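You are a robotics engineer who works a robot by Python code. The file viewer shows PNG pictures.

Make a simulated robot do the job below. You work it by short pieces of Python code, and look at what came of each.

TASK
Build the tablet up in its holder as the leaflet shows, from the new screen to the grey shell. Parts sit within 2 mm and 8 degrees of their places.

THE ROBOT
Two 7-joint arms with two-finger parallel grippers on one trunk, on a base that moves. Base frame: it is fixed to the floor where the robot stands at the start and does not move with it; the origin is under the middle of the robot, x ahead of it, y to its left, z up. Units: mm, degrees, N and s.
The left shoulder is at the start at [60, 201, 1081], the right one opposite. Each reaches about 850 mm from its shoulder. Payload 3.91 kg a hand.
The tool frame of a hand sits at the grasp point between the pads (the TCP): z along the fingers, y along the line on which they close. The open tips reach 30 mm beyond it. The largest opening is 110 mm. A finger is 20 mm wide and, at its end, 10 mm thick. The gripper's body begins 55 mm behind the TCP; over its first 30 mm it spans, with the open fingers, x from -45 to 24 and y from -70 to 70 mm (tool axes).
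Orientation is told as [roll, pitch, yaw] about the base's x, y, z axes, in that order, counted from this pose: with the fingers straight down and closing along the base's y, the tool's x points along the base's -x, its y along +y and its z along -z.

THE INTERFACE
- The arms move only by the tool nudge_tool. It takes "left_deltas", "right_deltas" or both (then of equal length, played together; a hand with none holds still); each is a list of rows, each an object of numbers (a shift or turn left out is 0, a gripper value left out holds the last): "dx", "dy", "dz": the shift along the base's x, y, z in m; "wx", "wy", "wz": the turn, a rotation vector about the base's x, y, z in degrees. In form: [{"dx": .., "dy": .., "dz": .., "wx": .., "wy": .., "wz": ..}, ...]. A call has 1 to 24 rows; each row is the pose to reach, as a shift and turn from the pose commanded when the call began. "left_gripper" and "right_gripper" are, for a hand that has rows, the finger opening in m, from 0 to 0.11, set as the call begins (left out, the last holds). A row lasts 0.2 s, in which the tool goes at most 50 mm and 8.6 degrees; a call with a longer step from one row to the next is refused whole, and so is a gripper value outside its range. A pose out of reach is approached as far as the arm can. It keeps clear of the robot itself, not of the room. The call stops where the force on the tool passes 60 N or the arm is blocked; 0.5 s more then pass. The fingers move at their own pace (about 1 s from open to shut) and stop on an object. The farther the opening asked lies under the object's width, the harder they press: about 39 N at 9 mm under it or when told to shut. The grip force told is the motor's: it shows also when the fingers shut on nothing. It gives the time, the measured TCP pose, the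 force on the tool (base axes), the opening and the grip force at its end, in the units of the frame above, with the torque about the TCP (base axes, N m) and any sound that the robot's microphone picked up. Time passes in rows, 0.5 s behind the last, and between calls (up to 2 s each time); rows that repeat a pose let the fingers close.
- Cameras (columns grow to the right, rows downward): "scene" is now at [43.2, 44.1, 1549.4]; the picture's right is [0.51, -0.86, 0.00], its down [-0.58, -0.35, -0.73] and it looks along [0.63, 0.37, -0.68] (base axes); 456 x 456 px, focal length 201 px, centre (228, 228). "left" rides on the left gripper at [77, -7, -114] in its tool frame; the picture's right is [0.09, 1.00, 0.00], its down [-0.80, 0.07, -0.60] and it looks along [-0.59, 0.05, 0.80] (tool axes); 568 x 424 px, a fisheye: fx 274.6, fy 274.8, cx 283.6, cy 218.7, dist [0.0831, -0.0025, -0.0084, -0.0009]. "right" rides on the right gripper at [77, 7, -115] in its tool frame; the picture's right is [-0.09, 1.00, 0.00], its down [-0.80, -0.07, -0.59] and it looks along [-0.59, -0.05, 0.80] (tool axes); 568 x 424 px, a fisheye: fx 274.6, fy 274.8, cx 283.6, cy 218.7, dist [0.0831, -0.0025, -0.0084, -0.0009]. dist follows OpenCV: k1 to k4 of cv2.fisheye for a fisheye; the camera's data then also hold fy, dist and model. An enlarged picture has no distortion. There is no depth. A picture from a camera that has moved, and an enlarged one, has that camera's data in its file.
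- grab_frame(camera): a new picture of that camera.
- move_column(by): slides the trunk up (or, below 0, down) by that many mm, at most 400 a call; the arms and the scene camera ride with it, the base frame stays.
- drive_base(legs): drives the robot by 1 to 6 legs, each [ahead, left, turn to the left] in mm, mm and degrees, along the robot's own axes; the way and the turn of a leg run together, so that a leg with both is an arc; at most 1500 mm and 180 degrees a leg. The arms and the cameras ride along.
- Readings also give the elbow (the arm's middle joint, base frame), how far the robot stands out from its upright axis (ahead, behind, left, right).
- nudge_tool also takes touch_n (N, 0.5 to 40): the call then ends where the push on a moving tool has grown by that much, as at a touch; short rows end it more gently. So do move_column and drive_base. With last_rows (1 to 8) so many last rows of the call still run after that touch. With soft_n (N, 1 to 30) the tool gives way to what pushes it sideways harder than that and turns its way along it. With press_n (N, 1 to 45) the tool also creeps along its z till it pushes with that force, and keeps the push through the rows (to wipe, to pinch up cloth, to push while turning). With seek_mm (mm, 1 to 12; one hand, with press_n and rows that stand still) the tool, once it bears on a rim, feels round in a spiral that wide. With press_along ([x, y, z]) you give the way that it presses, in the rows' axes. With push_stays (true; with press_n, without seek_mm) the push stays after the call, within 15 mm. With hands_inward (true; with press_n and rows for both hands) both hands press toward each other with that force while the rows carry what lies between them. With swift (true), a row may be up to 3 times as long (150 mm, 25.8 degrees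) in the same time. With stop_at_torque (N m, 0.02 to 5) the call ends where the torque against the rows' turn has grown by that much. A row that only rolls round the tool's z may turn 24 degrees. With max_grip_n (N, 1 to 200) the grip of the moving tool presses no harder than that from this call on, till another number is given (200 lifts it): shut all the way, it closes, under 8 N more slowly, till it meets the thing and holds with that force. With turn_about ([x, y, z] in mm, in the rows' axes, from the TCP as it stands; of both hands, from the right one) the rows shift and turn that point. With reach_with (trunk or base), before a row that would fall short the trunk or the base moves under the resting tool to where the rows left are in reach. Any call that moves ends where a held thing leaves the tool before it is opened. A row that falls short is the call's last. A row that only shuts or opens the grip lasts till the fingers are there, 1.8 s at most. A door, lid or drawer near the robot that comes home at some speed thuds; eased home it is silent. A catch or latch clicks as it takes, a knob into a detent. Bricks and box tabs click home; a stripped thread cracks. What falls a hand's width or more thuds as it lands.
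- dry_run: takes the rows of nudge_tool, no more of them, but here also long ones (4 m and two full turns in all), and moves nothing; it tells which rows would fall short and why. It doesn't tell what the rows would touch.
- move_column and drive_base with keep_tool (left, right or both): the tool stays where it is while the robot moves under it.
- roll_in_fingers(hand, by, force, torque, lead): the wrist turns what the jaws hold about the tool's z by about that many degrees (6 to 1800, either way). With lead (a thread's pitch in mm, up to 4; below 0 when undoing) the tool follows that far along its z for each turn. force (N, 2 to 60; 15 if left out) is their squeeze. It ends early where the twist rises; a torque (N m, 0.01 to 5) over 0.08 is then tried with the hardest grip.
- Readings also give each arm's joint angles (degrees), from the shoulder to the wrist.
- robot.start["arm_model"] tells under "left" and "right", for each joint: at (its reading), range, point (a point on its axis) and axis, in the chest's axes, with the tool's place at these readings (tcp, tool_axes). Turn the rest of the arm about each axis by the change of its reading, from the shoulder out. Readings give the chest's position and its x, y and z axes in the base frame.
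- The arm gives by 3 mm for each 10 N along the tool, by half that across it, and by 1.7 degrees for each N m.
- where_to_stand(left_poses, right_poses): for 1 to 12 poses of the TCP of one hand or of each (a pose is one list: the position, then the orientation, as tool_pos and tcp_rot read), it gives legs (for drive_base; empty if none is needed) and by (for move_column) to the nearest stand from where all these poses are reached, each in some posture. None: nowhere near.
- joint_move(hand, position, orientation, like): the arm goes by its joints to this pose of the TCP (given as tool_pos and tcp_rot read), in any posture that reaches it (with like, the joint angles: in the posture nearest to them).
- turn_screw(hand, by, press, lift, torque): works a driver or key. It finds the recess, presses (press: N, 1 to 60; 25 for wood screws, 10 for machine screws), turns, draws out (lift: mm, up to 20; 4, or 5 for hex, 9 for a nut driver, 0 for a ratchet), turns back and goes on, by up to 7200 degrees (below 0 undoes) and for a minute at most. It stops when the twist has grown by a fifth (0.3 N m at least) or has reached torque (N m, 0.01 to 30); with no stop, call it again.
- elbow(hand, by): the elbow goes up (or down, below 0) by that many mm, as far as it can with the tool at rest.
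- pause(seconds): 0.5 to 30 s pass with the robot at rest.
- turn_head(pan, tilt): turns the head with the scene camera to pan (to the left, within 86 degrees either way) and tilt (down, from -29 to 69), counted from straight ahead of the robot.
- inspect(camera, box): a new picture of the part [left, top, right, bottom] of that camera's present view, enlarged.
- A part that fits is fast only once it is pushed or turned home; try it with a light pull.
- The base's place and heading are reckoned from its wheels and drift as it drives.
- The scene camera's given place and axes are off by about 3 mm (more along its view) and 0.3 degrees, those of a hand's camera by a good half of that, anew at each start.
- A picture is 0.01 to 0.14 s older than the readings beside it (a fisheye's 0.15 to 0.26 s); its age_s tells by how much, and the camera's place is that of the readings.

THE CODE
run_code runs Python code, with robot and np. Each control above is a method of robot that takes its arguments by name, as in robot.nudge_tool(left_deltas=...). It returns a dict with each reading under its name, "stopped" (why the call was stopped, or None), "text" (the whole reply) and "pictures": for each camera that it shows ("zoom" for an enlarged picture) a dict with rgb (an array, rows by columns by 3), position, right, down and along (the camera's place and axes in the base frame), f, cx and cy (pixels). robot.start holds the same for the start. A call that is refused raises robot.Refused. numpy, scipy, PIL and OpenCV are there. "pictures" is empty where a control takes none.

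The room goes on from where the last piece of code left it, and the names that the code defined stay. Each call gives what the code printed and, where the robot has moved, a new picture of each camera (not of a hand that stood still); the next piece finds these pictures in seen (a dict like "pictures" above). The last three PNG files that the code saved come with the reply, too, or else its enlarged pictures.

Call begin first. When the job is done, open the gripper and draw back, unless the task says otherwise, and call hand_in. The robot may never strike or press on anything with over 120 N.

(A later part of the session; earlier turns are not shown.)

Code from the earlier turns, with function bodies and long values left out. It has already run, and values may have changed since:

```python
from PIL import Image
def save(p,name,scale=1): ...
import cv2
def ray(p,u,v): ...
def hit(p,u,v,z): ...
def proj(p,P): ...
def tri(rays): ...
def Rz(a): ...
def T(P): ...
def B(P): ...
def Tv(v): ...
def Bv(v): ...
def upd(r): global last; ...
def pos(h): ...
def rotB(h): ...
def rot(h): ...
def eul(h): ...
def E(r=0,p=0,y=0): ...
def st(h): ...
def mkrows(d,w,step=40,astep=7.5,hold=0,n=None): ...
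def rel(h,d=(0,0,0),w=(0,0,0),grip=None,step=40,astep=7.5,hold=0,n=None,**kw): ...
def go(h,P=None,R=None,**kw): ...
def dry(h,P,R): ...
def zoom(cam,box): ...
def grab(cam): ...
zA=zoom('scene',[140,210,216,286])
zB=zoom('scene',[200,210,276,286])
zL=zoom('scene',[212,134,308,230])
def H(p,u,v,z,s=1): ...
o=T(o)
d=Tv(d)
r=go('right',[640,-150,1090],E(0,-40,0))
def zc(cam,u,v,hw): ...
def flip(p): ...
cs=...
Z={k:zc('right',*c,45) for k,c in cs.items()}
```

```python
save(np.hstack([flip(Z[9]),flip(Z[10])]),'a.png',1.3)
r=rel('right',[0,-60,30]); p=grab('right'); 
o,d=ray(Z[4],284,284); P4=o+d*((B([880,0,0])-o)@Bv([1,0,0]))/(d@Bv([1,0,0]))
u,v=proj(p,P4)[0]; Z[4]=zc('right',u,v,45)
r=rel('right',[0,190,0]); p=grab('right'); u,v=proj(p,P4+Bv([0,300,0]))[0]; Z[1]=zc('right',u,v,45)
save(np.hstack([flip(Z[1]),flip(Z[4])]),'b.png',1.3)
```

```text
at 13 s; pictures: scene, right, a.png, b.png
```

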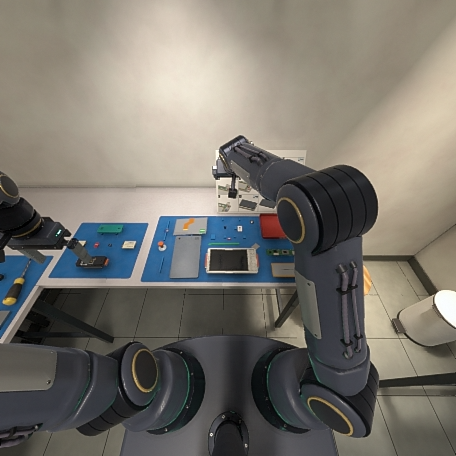

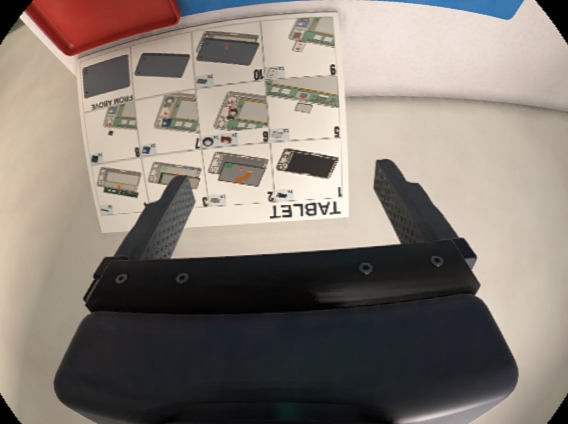

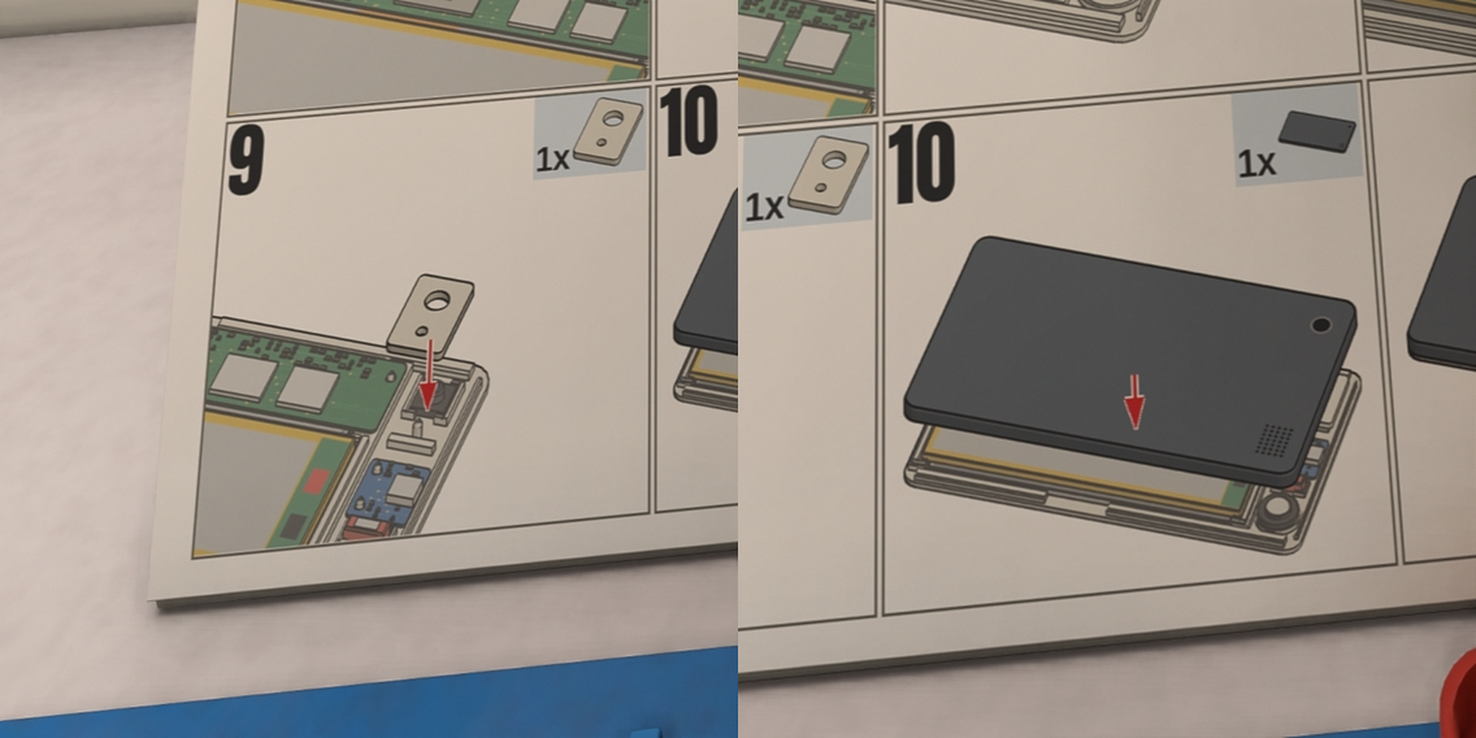

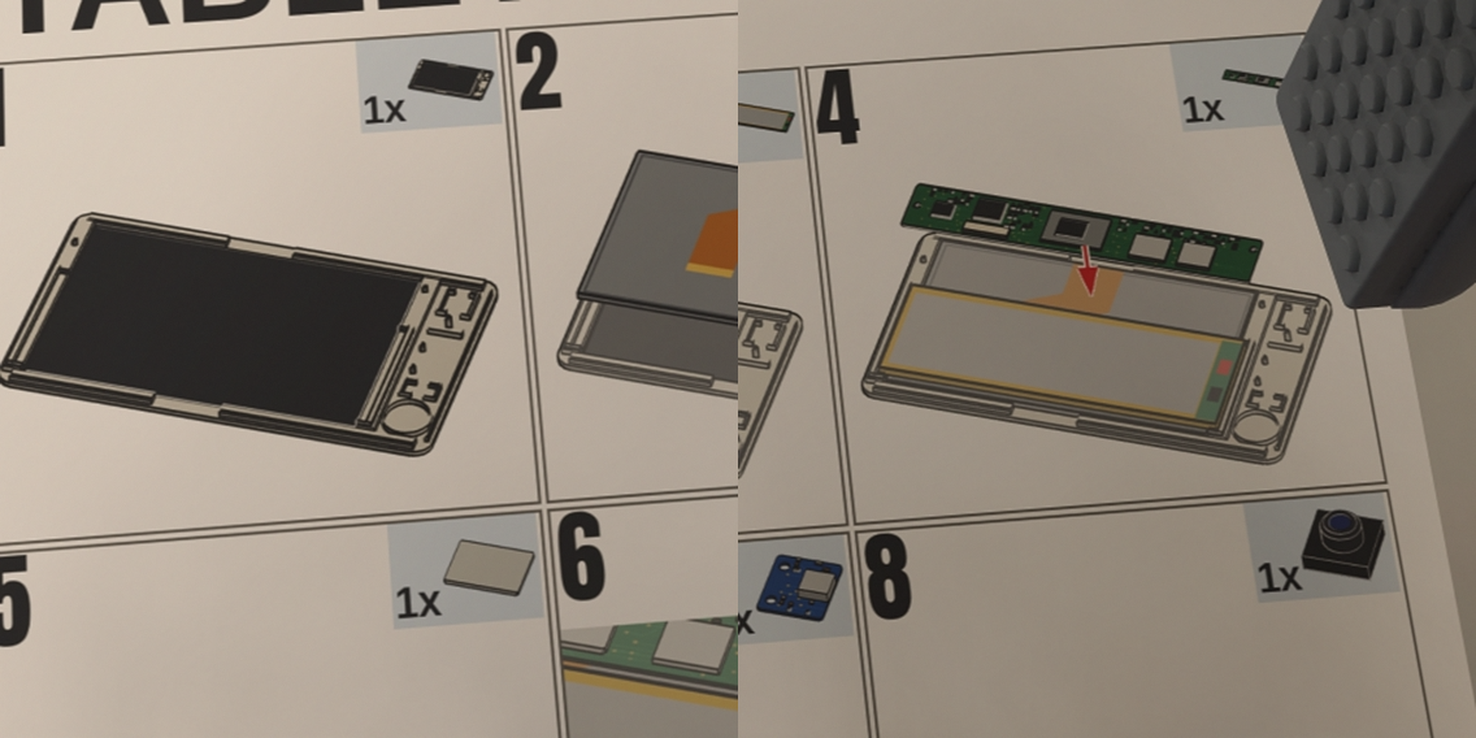

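```python
from PIL import ImageDraw
FISH={c:{k:v for k,v in robot.start['pictures'][c].items() if k in('f','fy','cx','cy','dist','model')} for c in('left','right')}
def look(cam,P,size,base=None):
    p=base if base is not None else grab(cam)
    u,v=proj(p,B(P))[0]; dist=np.linalg.norm(B(P)-p['position'])
    hw=max(size/2/dist*p['f']*1.1,20)
    Hh,W=p['rgb'].shape[:2]
    box=[max(0,u-hw),max(0,v-hw),min(W,u+hw),min(Hh,v+hw)]
    return zoom(cam,box)
def ortho(p,c,z,sx,sy=None,res=8,grid=10,marks=(),lab=True):
    # up = +X (table), left = +Y ; sx extent along X, sy along Y
    sy=sy or sx
    Hh,W=int(sx*res),int(sy*res)
    X=c[0]+sx/2-(np.arange(Hh)+.5)/res; Y=c[1]+sy/2-(np.arange(W)+.5)/res
    G=np.stack([*np.meshgrid(X,Y,indexing='ij'),np.full((Hh,W),z,float)],-1).reshape(-1,3)
    uv=proj(p,B(G)).reshape(Hh,W,2).astype(np.float32)
    im=cv2.remap(p['rgb'],uv[...,0],uv[...,1],cv2.INTER_CUBIC)
    if not grid and not marks: return im
    I=Image.fromarray(im); D=ImageDraw.Draw(I,'RGBA')
    fx=lambda x:(c[0]+sx/2-x)*res; fy=lambda y:(c[1]+sy/2-y)*res
    if grid:
        for x in np.arange(np.ceil((c[0]-sx/2)/grid)*grid,c[0]+sx/2,grid):
            D.line([0,fx(x),W,fx(x)],fill=(255,255,0,55)); D.text((1,fx(x)-11),'%g'%x,fill=(255,255,0,255))
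        for y in np.arange(np.ceil((c[1]-sy/2)/grid)*grid,c[1]+sy/2,grid):
            D.line([fy(y),0,fy(y),Hh],fill=(255,255,0,55)); D.text((fy(y)+2,1),'%g'%y,fill=(255,255,0,255))
    for m in marks:
        m=np.atleast_2d(m)
        if len(m)==1:
            a,b=fy(m[0][1]),fx(m[0][0]); D.line([a-6,b,a+6,b],fill=(255,0,255,255)); D.line([a,b-6,a,b+6],fill=(255,0,255,255))
        else: D.line([(fy(q[1]),fx(q[0])) for q in list(m)+[m[0]]],fill=(255,0,255,200))
    return np.array(I)
for n,(z,u,v,h) in dict(fFL=(zB,72,750,825),fFR=(zB,690,755,825),fBL=(zB,92,460,825),fBR=(zB,660,460,825),shFL=(zA,348,812,808),shFR=(zA,700,812,808),shBL=(zA,428,312,808),shBR=(zA,732,308,808),scFL=(zA,394,301,810),scFR=(zA,792,282,810),scBL=(zA,437,111,810),scBR=(zA,808,88,810)).items(): print(n,H(z,u,v,h,2))
r=go('right',[500,-15,1000],E(0,15,0)); st('right')
```

```text
fFL [417.59  87.28 825.  ]
fFR [ 414.81 -114.11  825.  ]
fBL [531.22  87.59 825.  ]
fBR [ 530.23 -114.85  825.  ]
shFL [404.75 233.44 808.  ]
shFR [404.18 117.99 808.  ]
shBL [611.57 240.78 808.  ]
shBR [612.94 124.51 808.  ]
scFL [615.41 254.03 810.  ]
scFR [623.95 102.06 810.  ]
scBL [713.91 253.31 810.  ]
scBR [726.02 102.13 810.  ]
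right pos [499.89 -15.76 999.  ] rpy [ 0.3 15.2  0.4] F [ 0.18 -0.68 -0.6 ] open 109.8 grip 0.0 stop None []
at 15 s; pictures: scene, right
```

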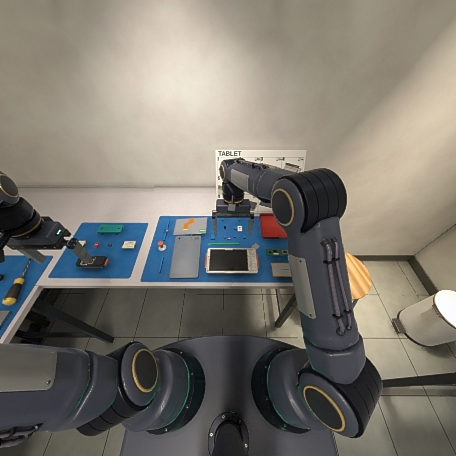

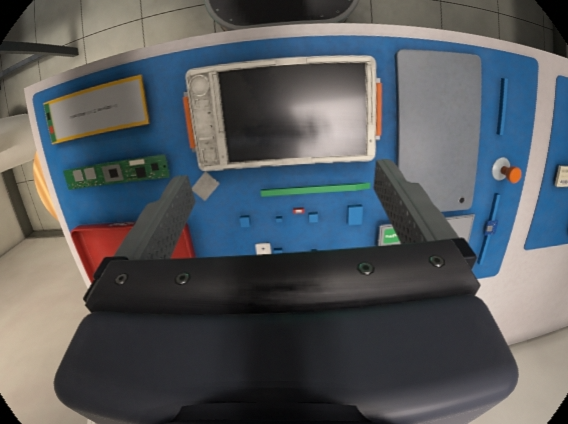

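```python
V={}
V['all0']=look('right',[473,-14,825],230)
V['mid0']=look('right',[473,-90,825],130)
go('right',[505,-95,930],E(0,20,0)); V['R1']=look('right',[473,-92,825],130); V['R1a']=look('right',[505,-95,825],65); V['R1b']=look('right',[445,-95,825],65)
go('right',[505,-15,930],E(0,20,0)); V['R2']=look('right',[473,-92,825],130); V['R2a']=look('right',[505,-95,825],65); V['R2b']=look('right',[445,-95,825],65); V['L2']=look('right',[473,65,825],130); V['M2']=look('right',[473,-14,825],130)
go('right',[505,65,930],E(0,20,0)); V['L1']=look('right',[473,65,825],130);V['L1a']=look('right',[505,75,825],65); V['L1b']=look('right',[445,75,825],65)
save(ortho(V['all0'],[473,-14],825,140,240,res=6),'a.png')
save(np.hstack([ortho(V[k],[473,-92],825,130,60,res=8) for k in('R1','R2','mid0')]),'b.png')
save(np.hstack([ortho(V[k],[473,65],825,130,60,res=8) for k in('L1','L2')]),'c.png')
```

```text
at 18 s; pictures: scene, right, a.png, b.png, c.png
```

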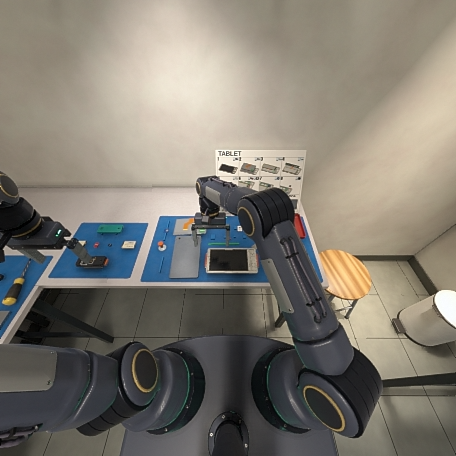

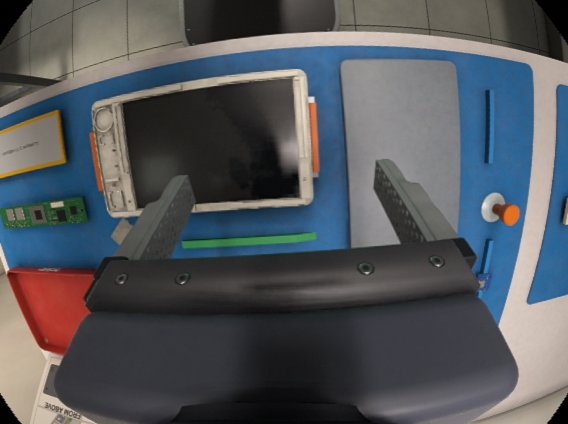

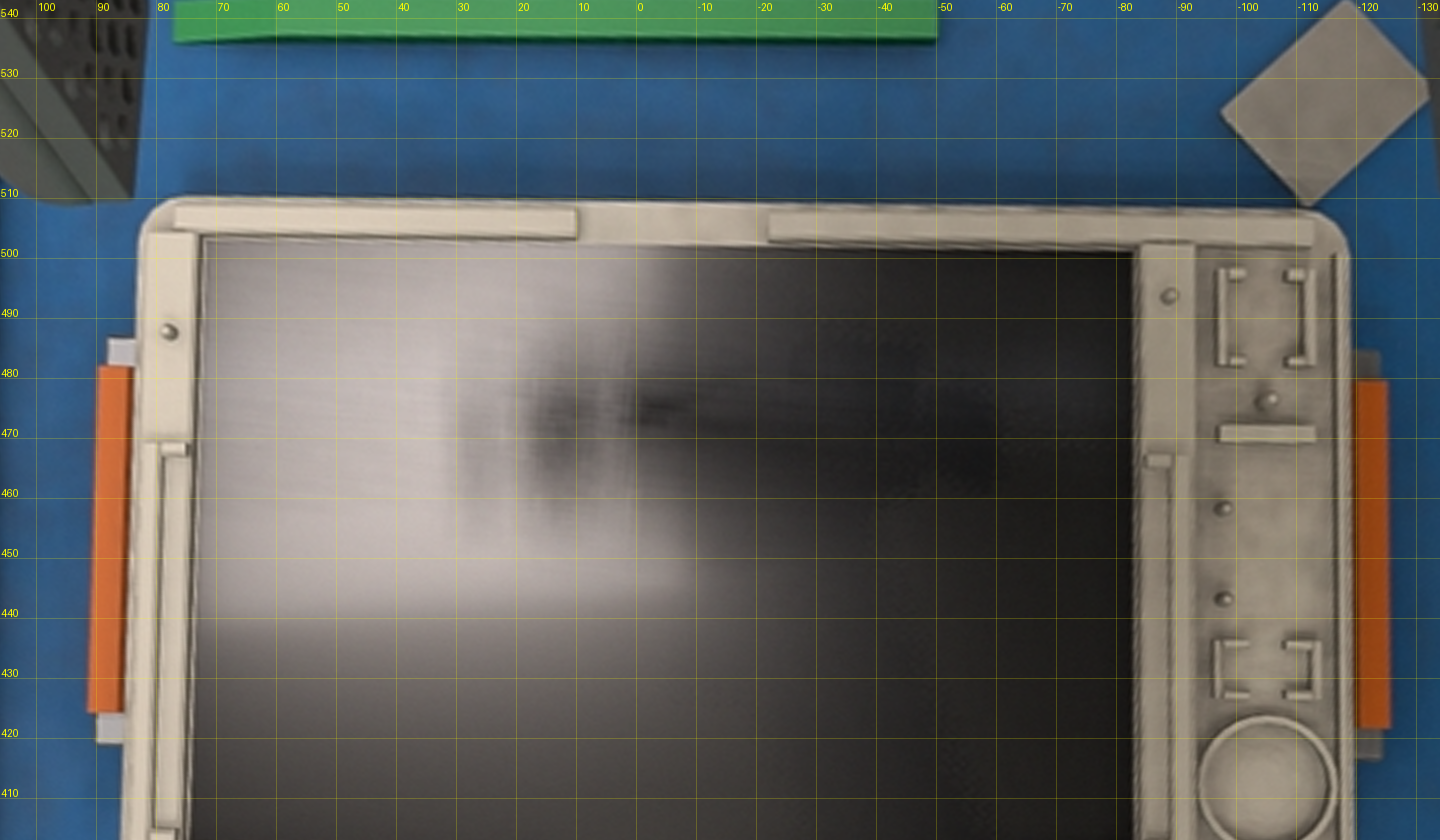

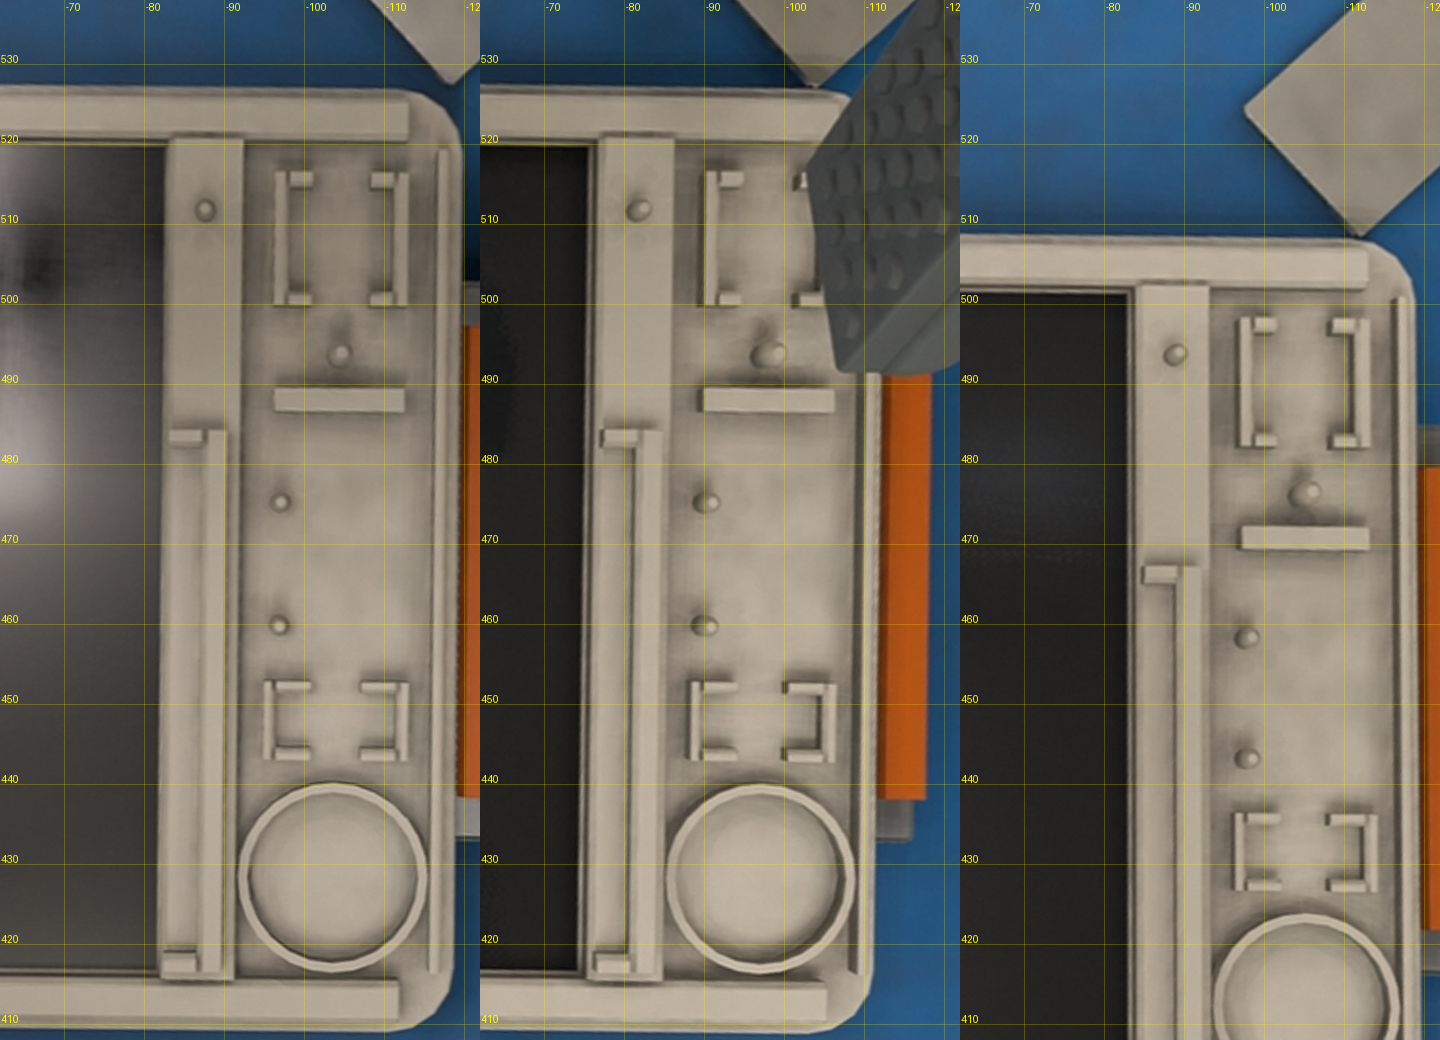

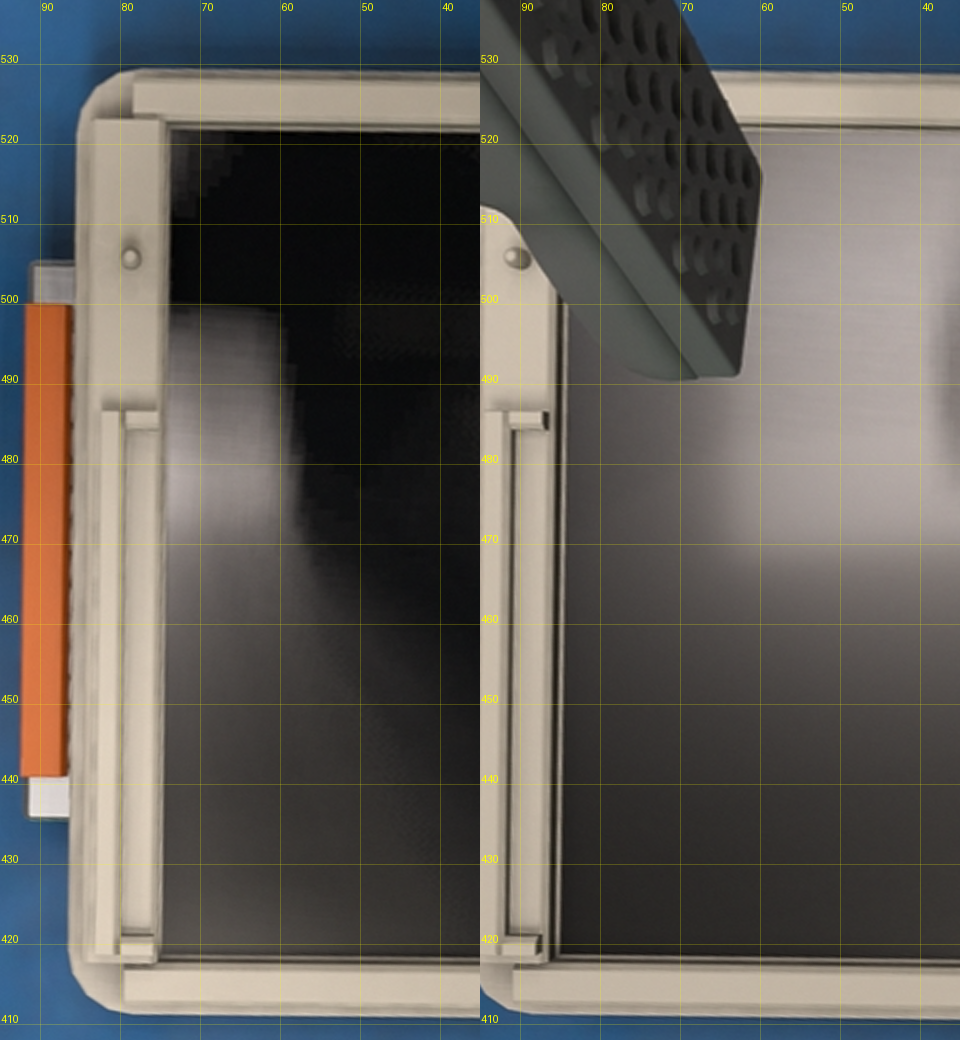

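```python
r=upd(robot.pause(seconds=1)); st('right')
V['L1p']=look('right',[473,65,825],130)
for k in ('all0','mid0','R1','R2','L2','L1','L1p'):
    p=V[k]; print(k,T(p['position']),Tv(p['along']).round(4).tolist(),p['f'],p['cx'],p['cy'],p['age_s'],p['rgb'].shape)
save(np.hstack([ortho(V[k],[473,65],825,130,60,res=6) for k in('L1','L1p')]),'c.png')
```

```text
right pos [504.22  64.54 928.9 ] rpy [-0.  19.8  0.2] F [-0.1  -0.17  0.  ] open 109.8 grip 0.1 stop None []
all0 [ 453.96  -11.52 1129.7 ] [0.3642, -0.0462, -0.9301] 557.8 271.4 505.5 0.251 (568, 568, 3)
mid0 [ 453.96  -11.52 1129.7 ] [0.3642, -0.0462, -0.9301] 1074.7 569.7 637.0 0.251 (568, 568, 3)
R1 [ 470.41  -89.03 1064.6 ] [0.2862, -0.0486, -0.9569] 847.0 271.5 554.0 0.256 (568, 568, 3)
R2 [ 469.51   -8.38 1064.2 ] [0.2781, -0.0572, -0.9588] 840.8 585.1 526.5 0.243 (568, 568, 3)
L2 [ 469.51   -8.38 1064.2 ] [0.2781, -0.0572, -0.9588] 788.7 -47.4 564.4 0.243 (568, 568, 3)
L1 [ 469.59   69.75 1063.8 ] [0.2839, -0.0498, -0.9575] 844.7 274.9 547.8 0.231 (568, 568, 3)
L1p [ 469.62   69.61 1063.7 ] [0.2843, -0.049, -0.9575] 844.7 274.9 547.8 0.235 (568, 568, 3)
at 19 s; pictures: scene, c.png
```

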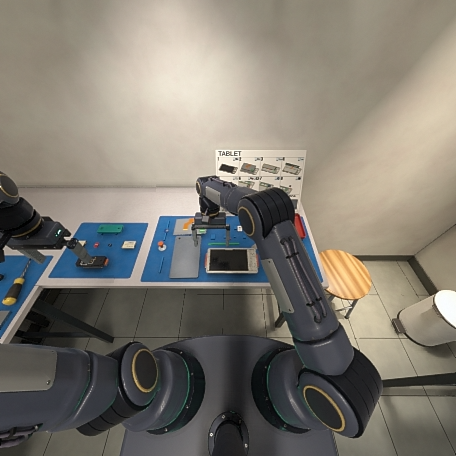

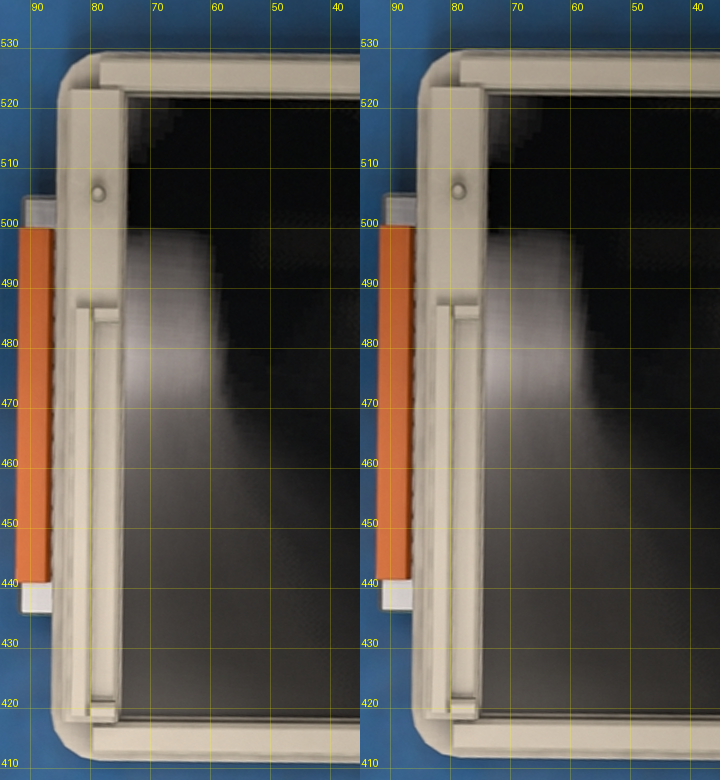

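```python
def settle(t=0.6): return upd(robot.pause(seconds=t))
go('right',[505,-15,930],E(0,20,0)); V['t1']=look('right',[473,-92,825],130); settle(); V['R2']=look('right',[473,-92,825],130); V['L2']=look('right',[473,65,825],130)
go('right',[500,-15,1000],E(0,15,0)); V['t2']=look('right',[473,-92,825],130); settle(); V['mid1']=look('right',[473,-92,825],130)
save(np.hstack([ortho(V[k],[473,-92],825,130,60,res=6) for k in('t1','R2','t2','mid1')]),'b.png')
for k in ('t1','R2','t2','mid1'):
    p=V[k]; print(k,T(p['position']),Tv(p['along']).round(4).tolist(),p['f'],p['cx'],p['cy'],p['age_s'],p['rgb'].shape)
```

```text
t1 [ 470.09   -9.18 1064.  ] [0.2844, -0.0523, -0.9573] 835.8 590.9 529.5 0.255 (568, 568, 3)
R2 [ 472.56   -9.1  1064.1 ] [0.285, -0.0537, -0.957] 832.6 590.9 540.1 0.257 (568, 568, 3)
t2 [ 453.45   -9.61 1131.4 ] [0.3598, -0.0518, -0.9316] 1096.0 580.8 634.4 0.228 (568, 568, 3)
mid1 [ 453.53   -9.66 1131.3 ] [0.3591, -0.0517, -0.9319] 1088.5 578.7 630.0 0.23 (568, 568, 3)
at 22 s; pictures: scene, right, b.png
```

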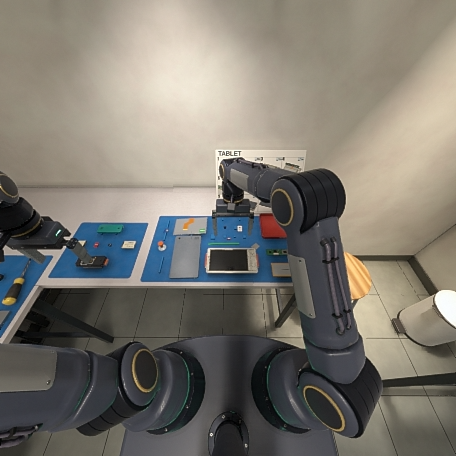

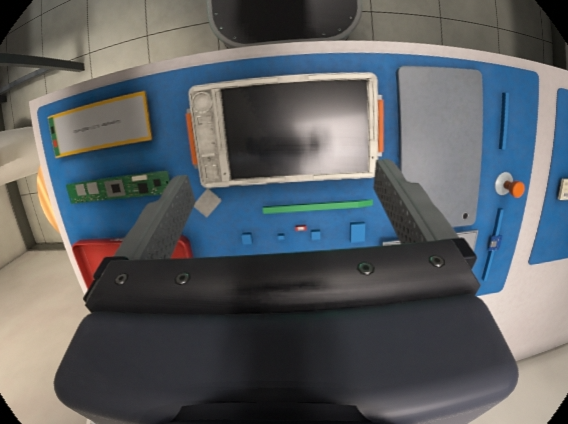

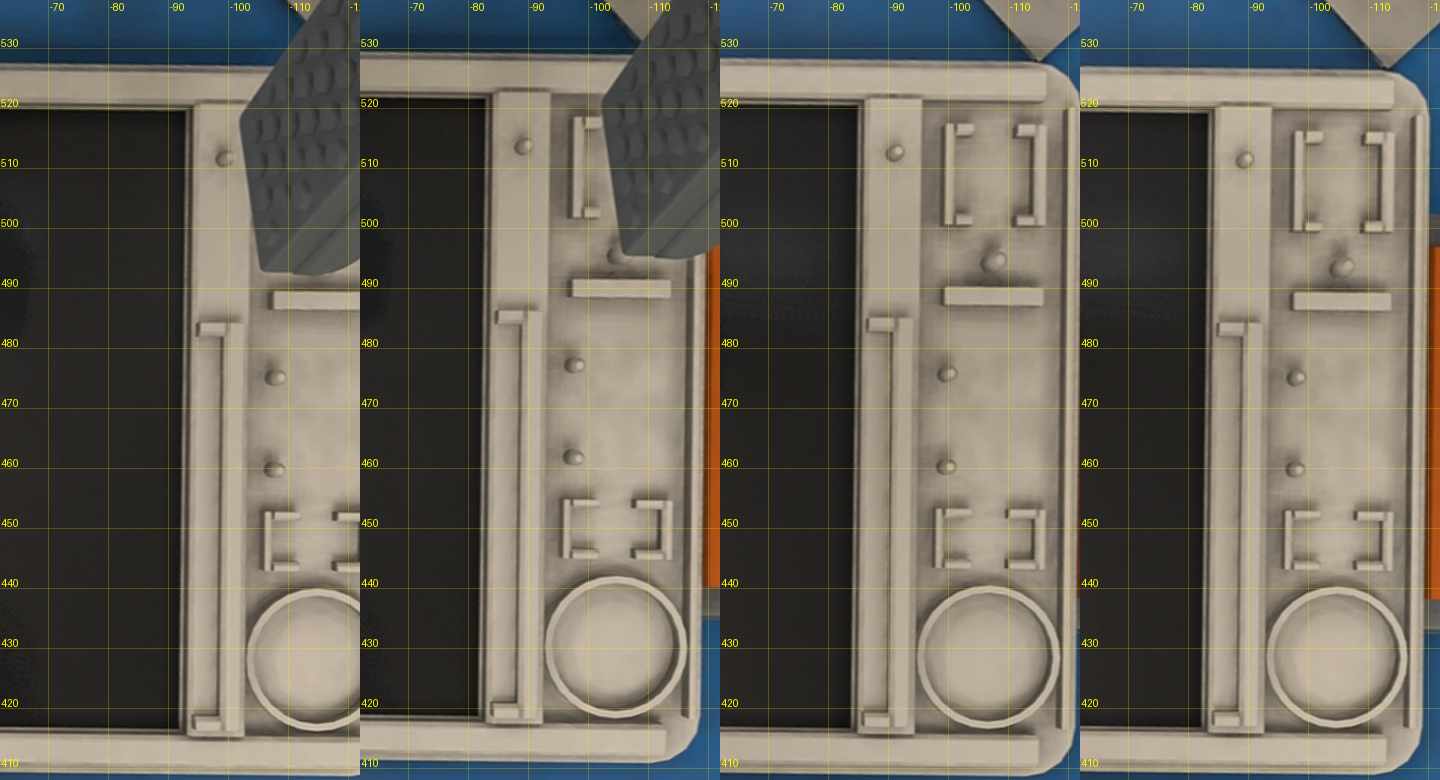

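```python
def shift(a,b):
    a=cv2.cvtColor(a,cv2.COLOR_RGB2GRAY).astype(np.float32); b=cv2.cvtColor(b,cv2.COLOR_RGB2GRAY).astype(np.float32)
    m=min(a.shape)//6; t=a[m:-m,m:-m]
    c=cv2.matchTemplate(b,t,cv2.TM_CCOEFF_NORMED); j,i=np.unravel_index(c.argmax(),c.shape)
    dj=di=0
    if 0<j<c.shape[0]-1: dj=.5*(c[j-1,i]-c[j+1,i])/(c[j-1,i]-2*c[j,i]+c[j+1,i])
    if 0<i<c.shape[1]-1: di=.5*(c[j,i-1]-c[j,i+1])/(c[j,i-1]-2*c[j,i]+c[j,i+1])
    return np.array([-(j+dj-m),-(i+di-m)]),c.max()
ref=ortho(V['mid1'],[455,-103],825,70,36,res=10,grid=0)
go('right',[505,-95,930],E(0,20,0))
for i in range(8):
    r=settle(0.5); p=look('right',[455,-103,825],80)
    print(r['t'],pos('right'),eul('right'),T(p['position']),T(r['chest position']),shift(ref,ortho(p,[455,-103],825,70,36,res=10,grid=0))[0]/10)
```

```text
23.3 [504.64 -94.94 928.8 ] [-0.1 19.9  0. ] [ 469.28  -88.38 1061.7 ] [   1.44    3.9  1080.1 ] [0.5  2.17]
23.8 [504.55 -94.89 928.8 ] [-0.1 19.9  0. ] [ 469.28  -88.38 1061.8 ] [   1.53    3.85 1080.1 ] [0.51 2.37]
24.3 [504.69 -94.85 928.8 ] [-0.1 19.9  0. ] [ 469.28  -88.38 1061.8 ] [   1.53    3.85 1080.1 ] [0.49 2.37]
24.8 [504.69 -94.85 928.8 ] [-0.1 19.9  0. ] [ 469.28  -88.38 1061.8 ] [   1.53    3.85 1080.1 ] [0.48 2.36]
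25.3 [504.69 -94.85 928.8 ] [-0.1 19.9  0. ] [ 469.28  -88.38 1061.8 ] [   1.53    3.85 1080.1 ] [0.47 2.37]
25.8 [504.64 -94.94 928.8 ] [-0.1 19.9  0. ] [ 469.28  -88.38 1061.8 ] [   1.53    3.85 1080.1 ] [0.48 2.37]
26.3 [504.6 -94.8 928.8] [-0.1 19.9  0. ] [ 469.28  -88.38 1061.8 ] [   1.53    3.85 1080.1 ] [0.49 2.36]
26.8 [504.6 -94.8 928.8] [-0.1 19.9  0. ] [ 469.28  -88.38 1061.8 ] [   1.53    3.85 1080.1 ] [0.48 2.35]
at 27 s; pictures: scene, right, 107_zoom.png, 110_zoom.png, 113_zoom.png
```

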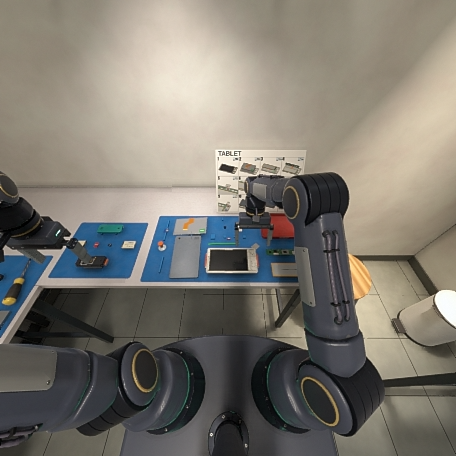

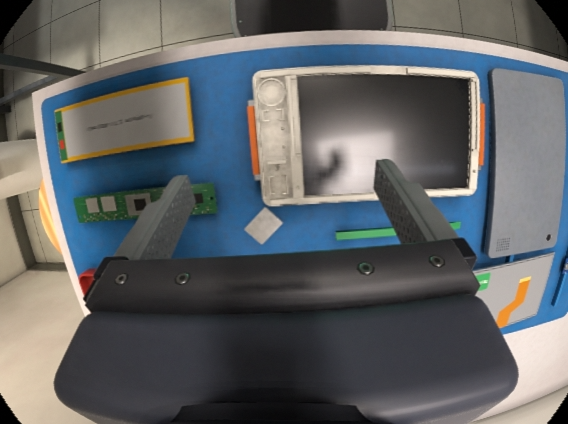

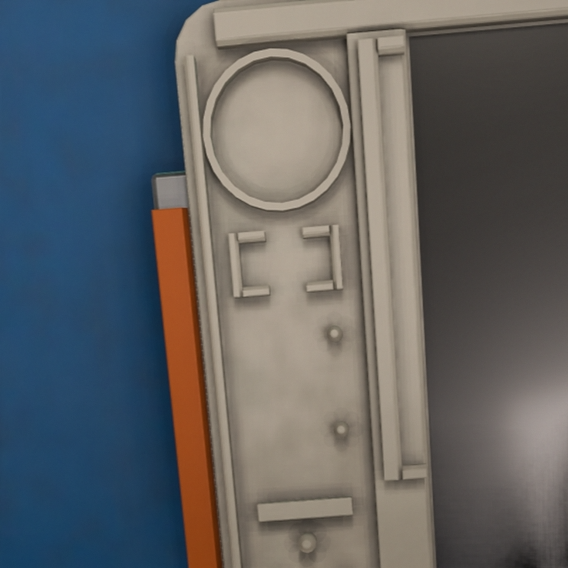

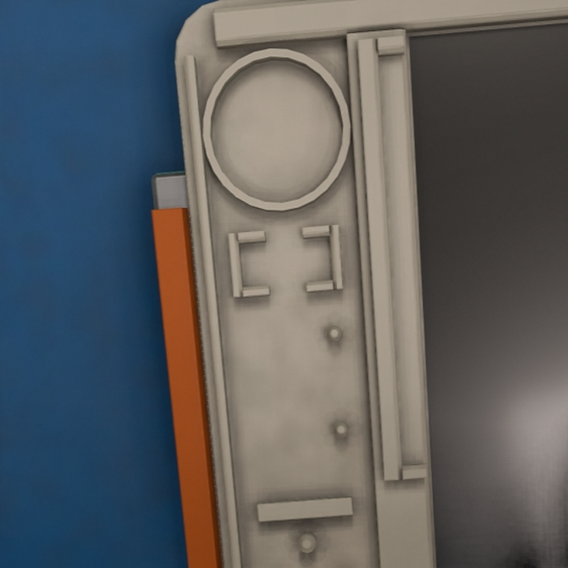

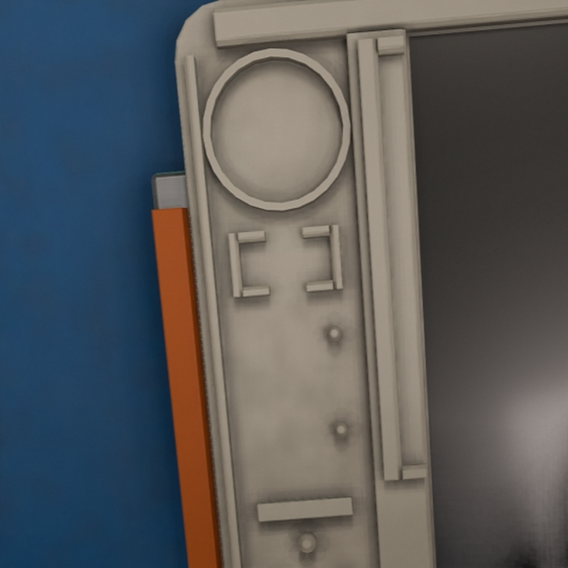

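```python
box=[222,60,316,154]
z0=zoom('right',box); sc=240/z0['f']
def meas():
    z=zoom('right',box); s,c=shift(z0['rgb'],z['rgb']); return s*sc
tot=np.zeros(3)
for d in ([0.3,0,0],[0.3,0,0],[0.3,0,0],[-0.3,0,0],[-0.6,0,0],[0,0.3,0],[0,0.3,0],[0,1,0],[0,-0.3,0],[0,-1.3,0],[3,0,0],[-3,0,0],[40,40,40],[-40,-40,-40],[-40,-40,40],[40,40,-40]):
    rel('right',d); settle(0.5); tot+=d
    print(tot,'img',meas() if np.abs(tot).max()<10 else '', 'read',pos('right'),eul('right'))
save(z0,'a.png')
```

```text
[0.3 0.  0. ] img [0.   0.01] read [504.6 -94.8 928.8] [-0.1 19.9  0. ]
[0.6 0.  0. ] img [1.01 0.97] read [505.74 -93.84 927.6 ] [-0.1 19.9  0. ]
[0.9 0.  0. ] img [1.03 0.92] read [505.74 -93.84 927.6 ] [-0.1 19.9  0. ]
[0.6 0.  0. ] img [1.02 0.93] read [505.74 -93.84 927.6 ] [-0.1 19.9  0. ]
[-0.  0.  0.] img [1.02 0.92] read [505.74 -93.84 927.6 ] [-0.1 19.9  0. ]
[-0.   0.3  0. ] img [1.02 0.92] read [505.74 -93.84 927.6 ] [-0.1 19.9  0. ]
[-0.   0.6  0. ] img [1.04 0.94] read [505.74 -93.84 927.6 ] [-0.1 19.9  0. ]
[-0.   1.6  0. ] img [0.79 2.73] read [505.63 -93.43 928.4 ] [-0.1 19.9  0. ]
[-0.   1.3  0. ] img [-0.46  2.23] read [503.27 -93.92 929.1 ] [-0.1 19.9  0. ]
[-0.  0.  0.] img [0.7  0.89] read [503.86 -94.49 928.9 ] [-0.1 19.9  0. ]
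[3. 0. 0.] img [3.81 0.79] read [507.64 -94.94 929.4 ] [-0.1 19.9  0. ]
[0. 0. 0.] img [0.68 0.13] read [503.57 -95.59 929.4 ] [-0.1 19.9  0. ]
[40. 40. 40.] img  read [544.81 -54.97 968.1 ] [-0.1 19.9 -0.1]
[0. 0. 0.] img [-0.96  0.42] read [503.24 -95.17 929.1 ] [-0.2 19.9  0. ]
[-40. -40.  40.] img  read [ 464.3  -134.81  969.1 ] [-0.1 19.9  0. ]
[0. 0. 0.] img [-0.81 -0.08] read [504.02 -95.62 928.1 ] [-0.  19.9 -0. ]
at 43 s; pictures: scene, a.png
```

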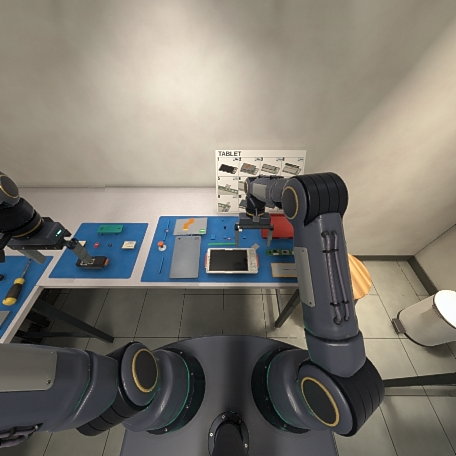

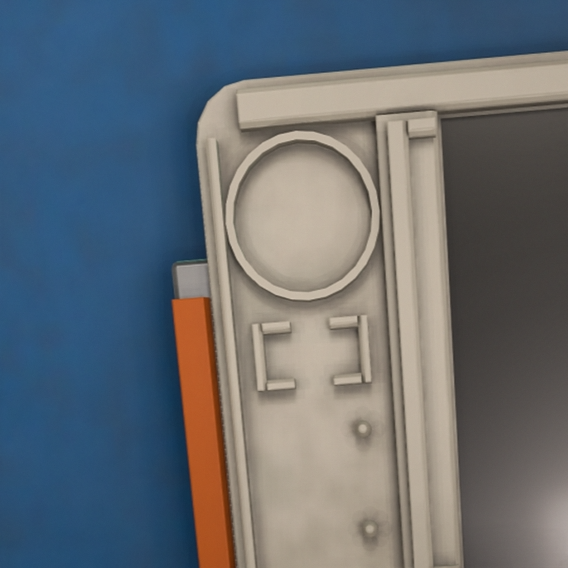

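```python
def view(h,P,R=None,t=0.6,**kw):
    go(h,P,R,**kw); settle(t); return grab(h)
PT=dict(batt=(435,-240,808),board=(515,-240,808),shield=(545,-120,800),red=(587,0,803),cam=(655,17,810),brk=(648,-52,803),spk=(697,-112,803),usb=(640,287,810),cup=(545,287,815),scr=(670,178,810),shell=(508,180,808))
p=view('right',[520,-235,950],E(0,20,0)); V['batt1']=look('right',PT['batt'],190,p); V['board1']=look('right',PT['board'],190,p); V['shield1']=look('right',PT['shield'],60,p); V['f1']=p
p=view('right',[470,-235,900],E(0,-10,0)); V['batt2']=look('right',PT['batt'],190,p); V['board2']=look('right',PT['board'],190,p); V['f2']=p
save(np.hstack([ortho(V[k],PT['batt'],808,90,190,res=4) for k in('batt1','batt2')]),'a.png')
save(np.vstack([ortho(V[k],PT['board'],808,60,200,res=7) for k in('board1','board2')]),'b.png')
```

```text
at 47 s; pictures: scene, right, a.png, b.png
```

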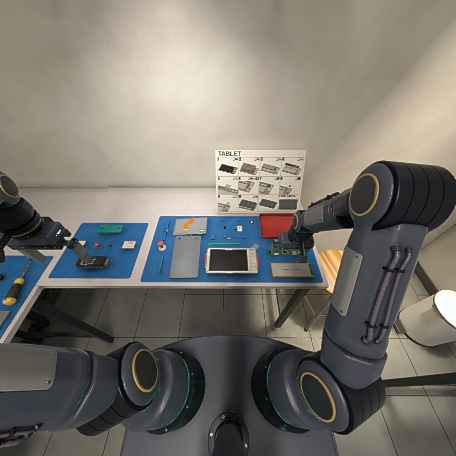

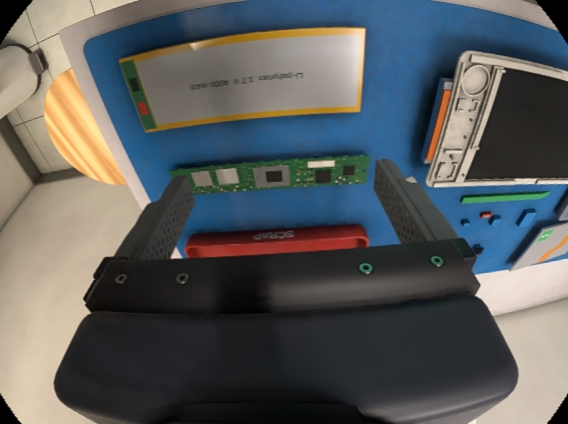

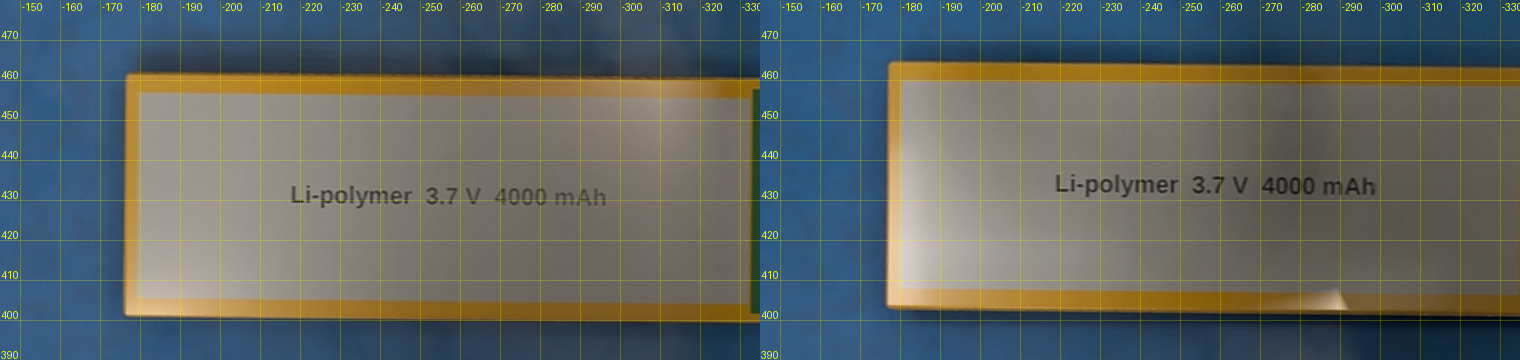

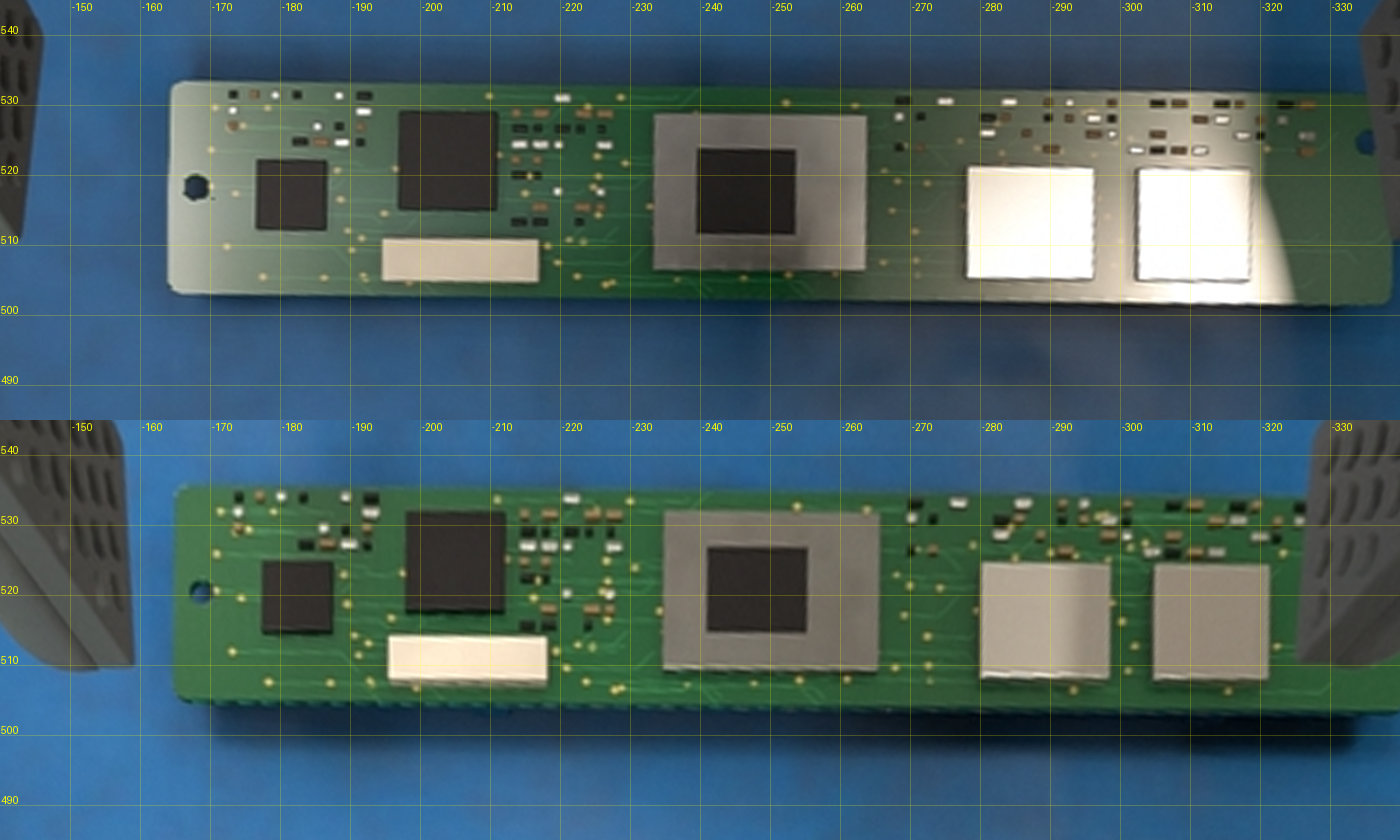

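```python
go('right',[500,-200,960],E())
p=view('right',[660,-45,930],E(0,20,0)); V['f3']=p
for k in ('red','cam','brk','spk','shield'): V[k+'1']=look('right',PT[k],55,p)
V['sm1']=look('right',[630,-45,800],220,p)
p=view('right',[610,-45,880],E(0,-15,0)); V['f4']=p
for k in ('red','cam','brk','spk','shield'): V[k+'2']=look('right',PT[k],55,p)
V['sm2']=look('right',[630,-45,800],220,p)
save(ortho(V['sm1'],[620,-40],800,200,220,res=5),'a.png')
save(np.vstack([np.hstack([flip(V[k+i]) [::1,::1] if V[k+i]['rgb'].shape==(568,568,3) else cv2.resize(flip(V[k+i]),(568,568)) for k in ('red','cam','brk')]) for i in '12']),'b.png',0.9)
save(np.vstack([np.hstack([cv2.resize(flip(V[k+i]),(568,568)) for k in ('spk','shield')]) for i in '12']),'c.png',0.8)
```

```text
at 53 s; pictures: scene, right, a.png, b.png, c.png
```

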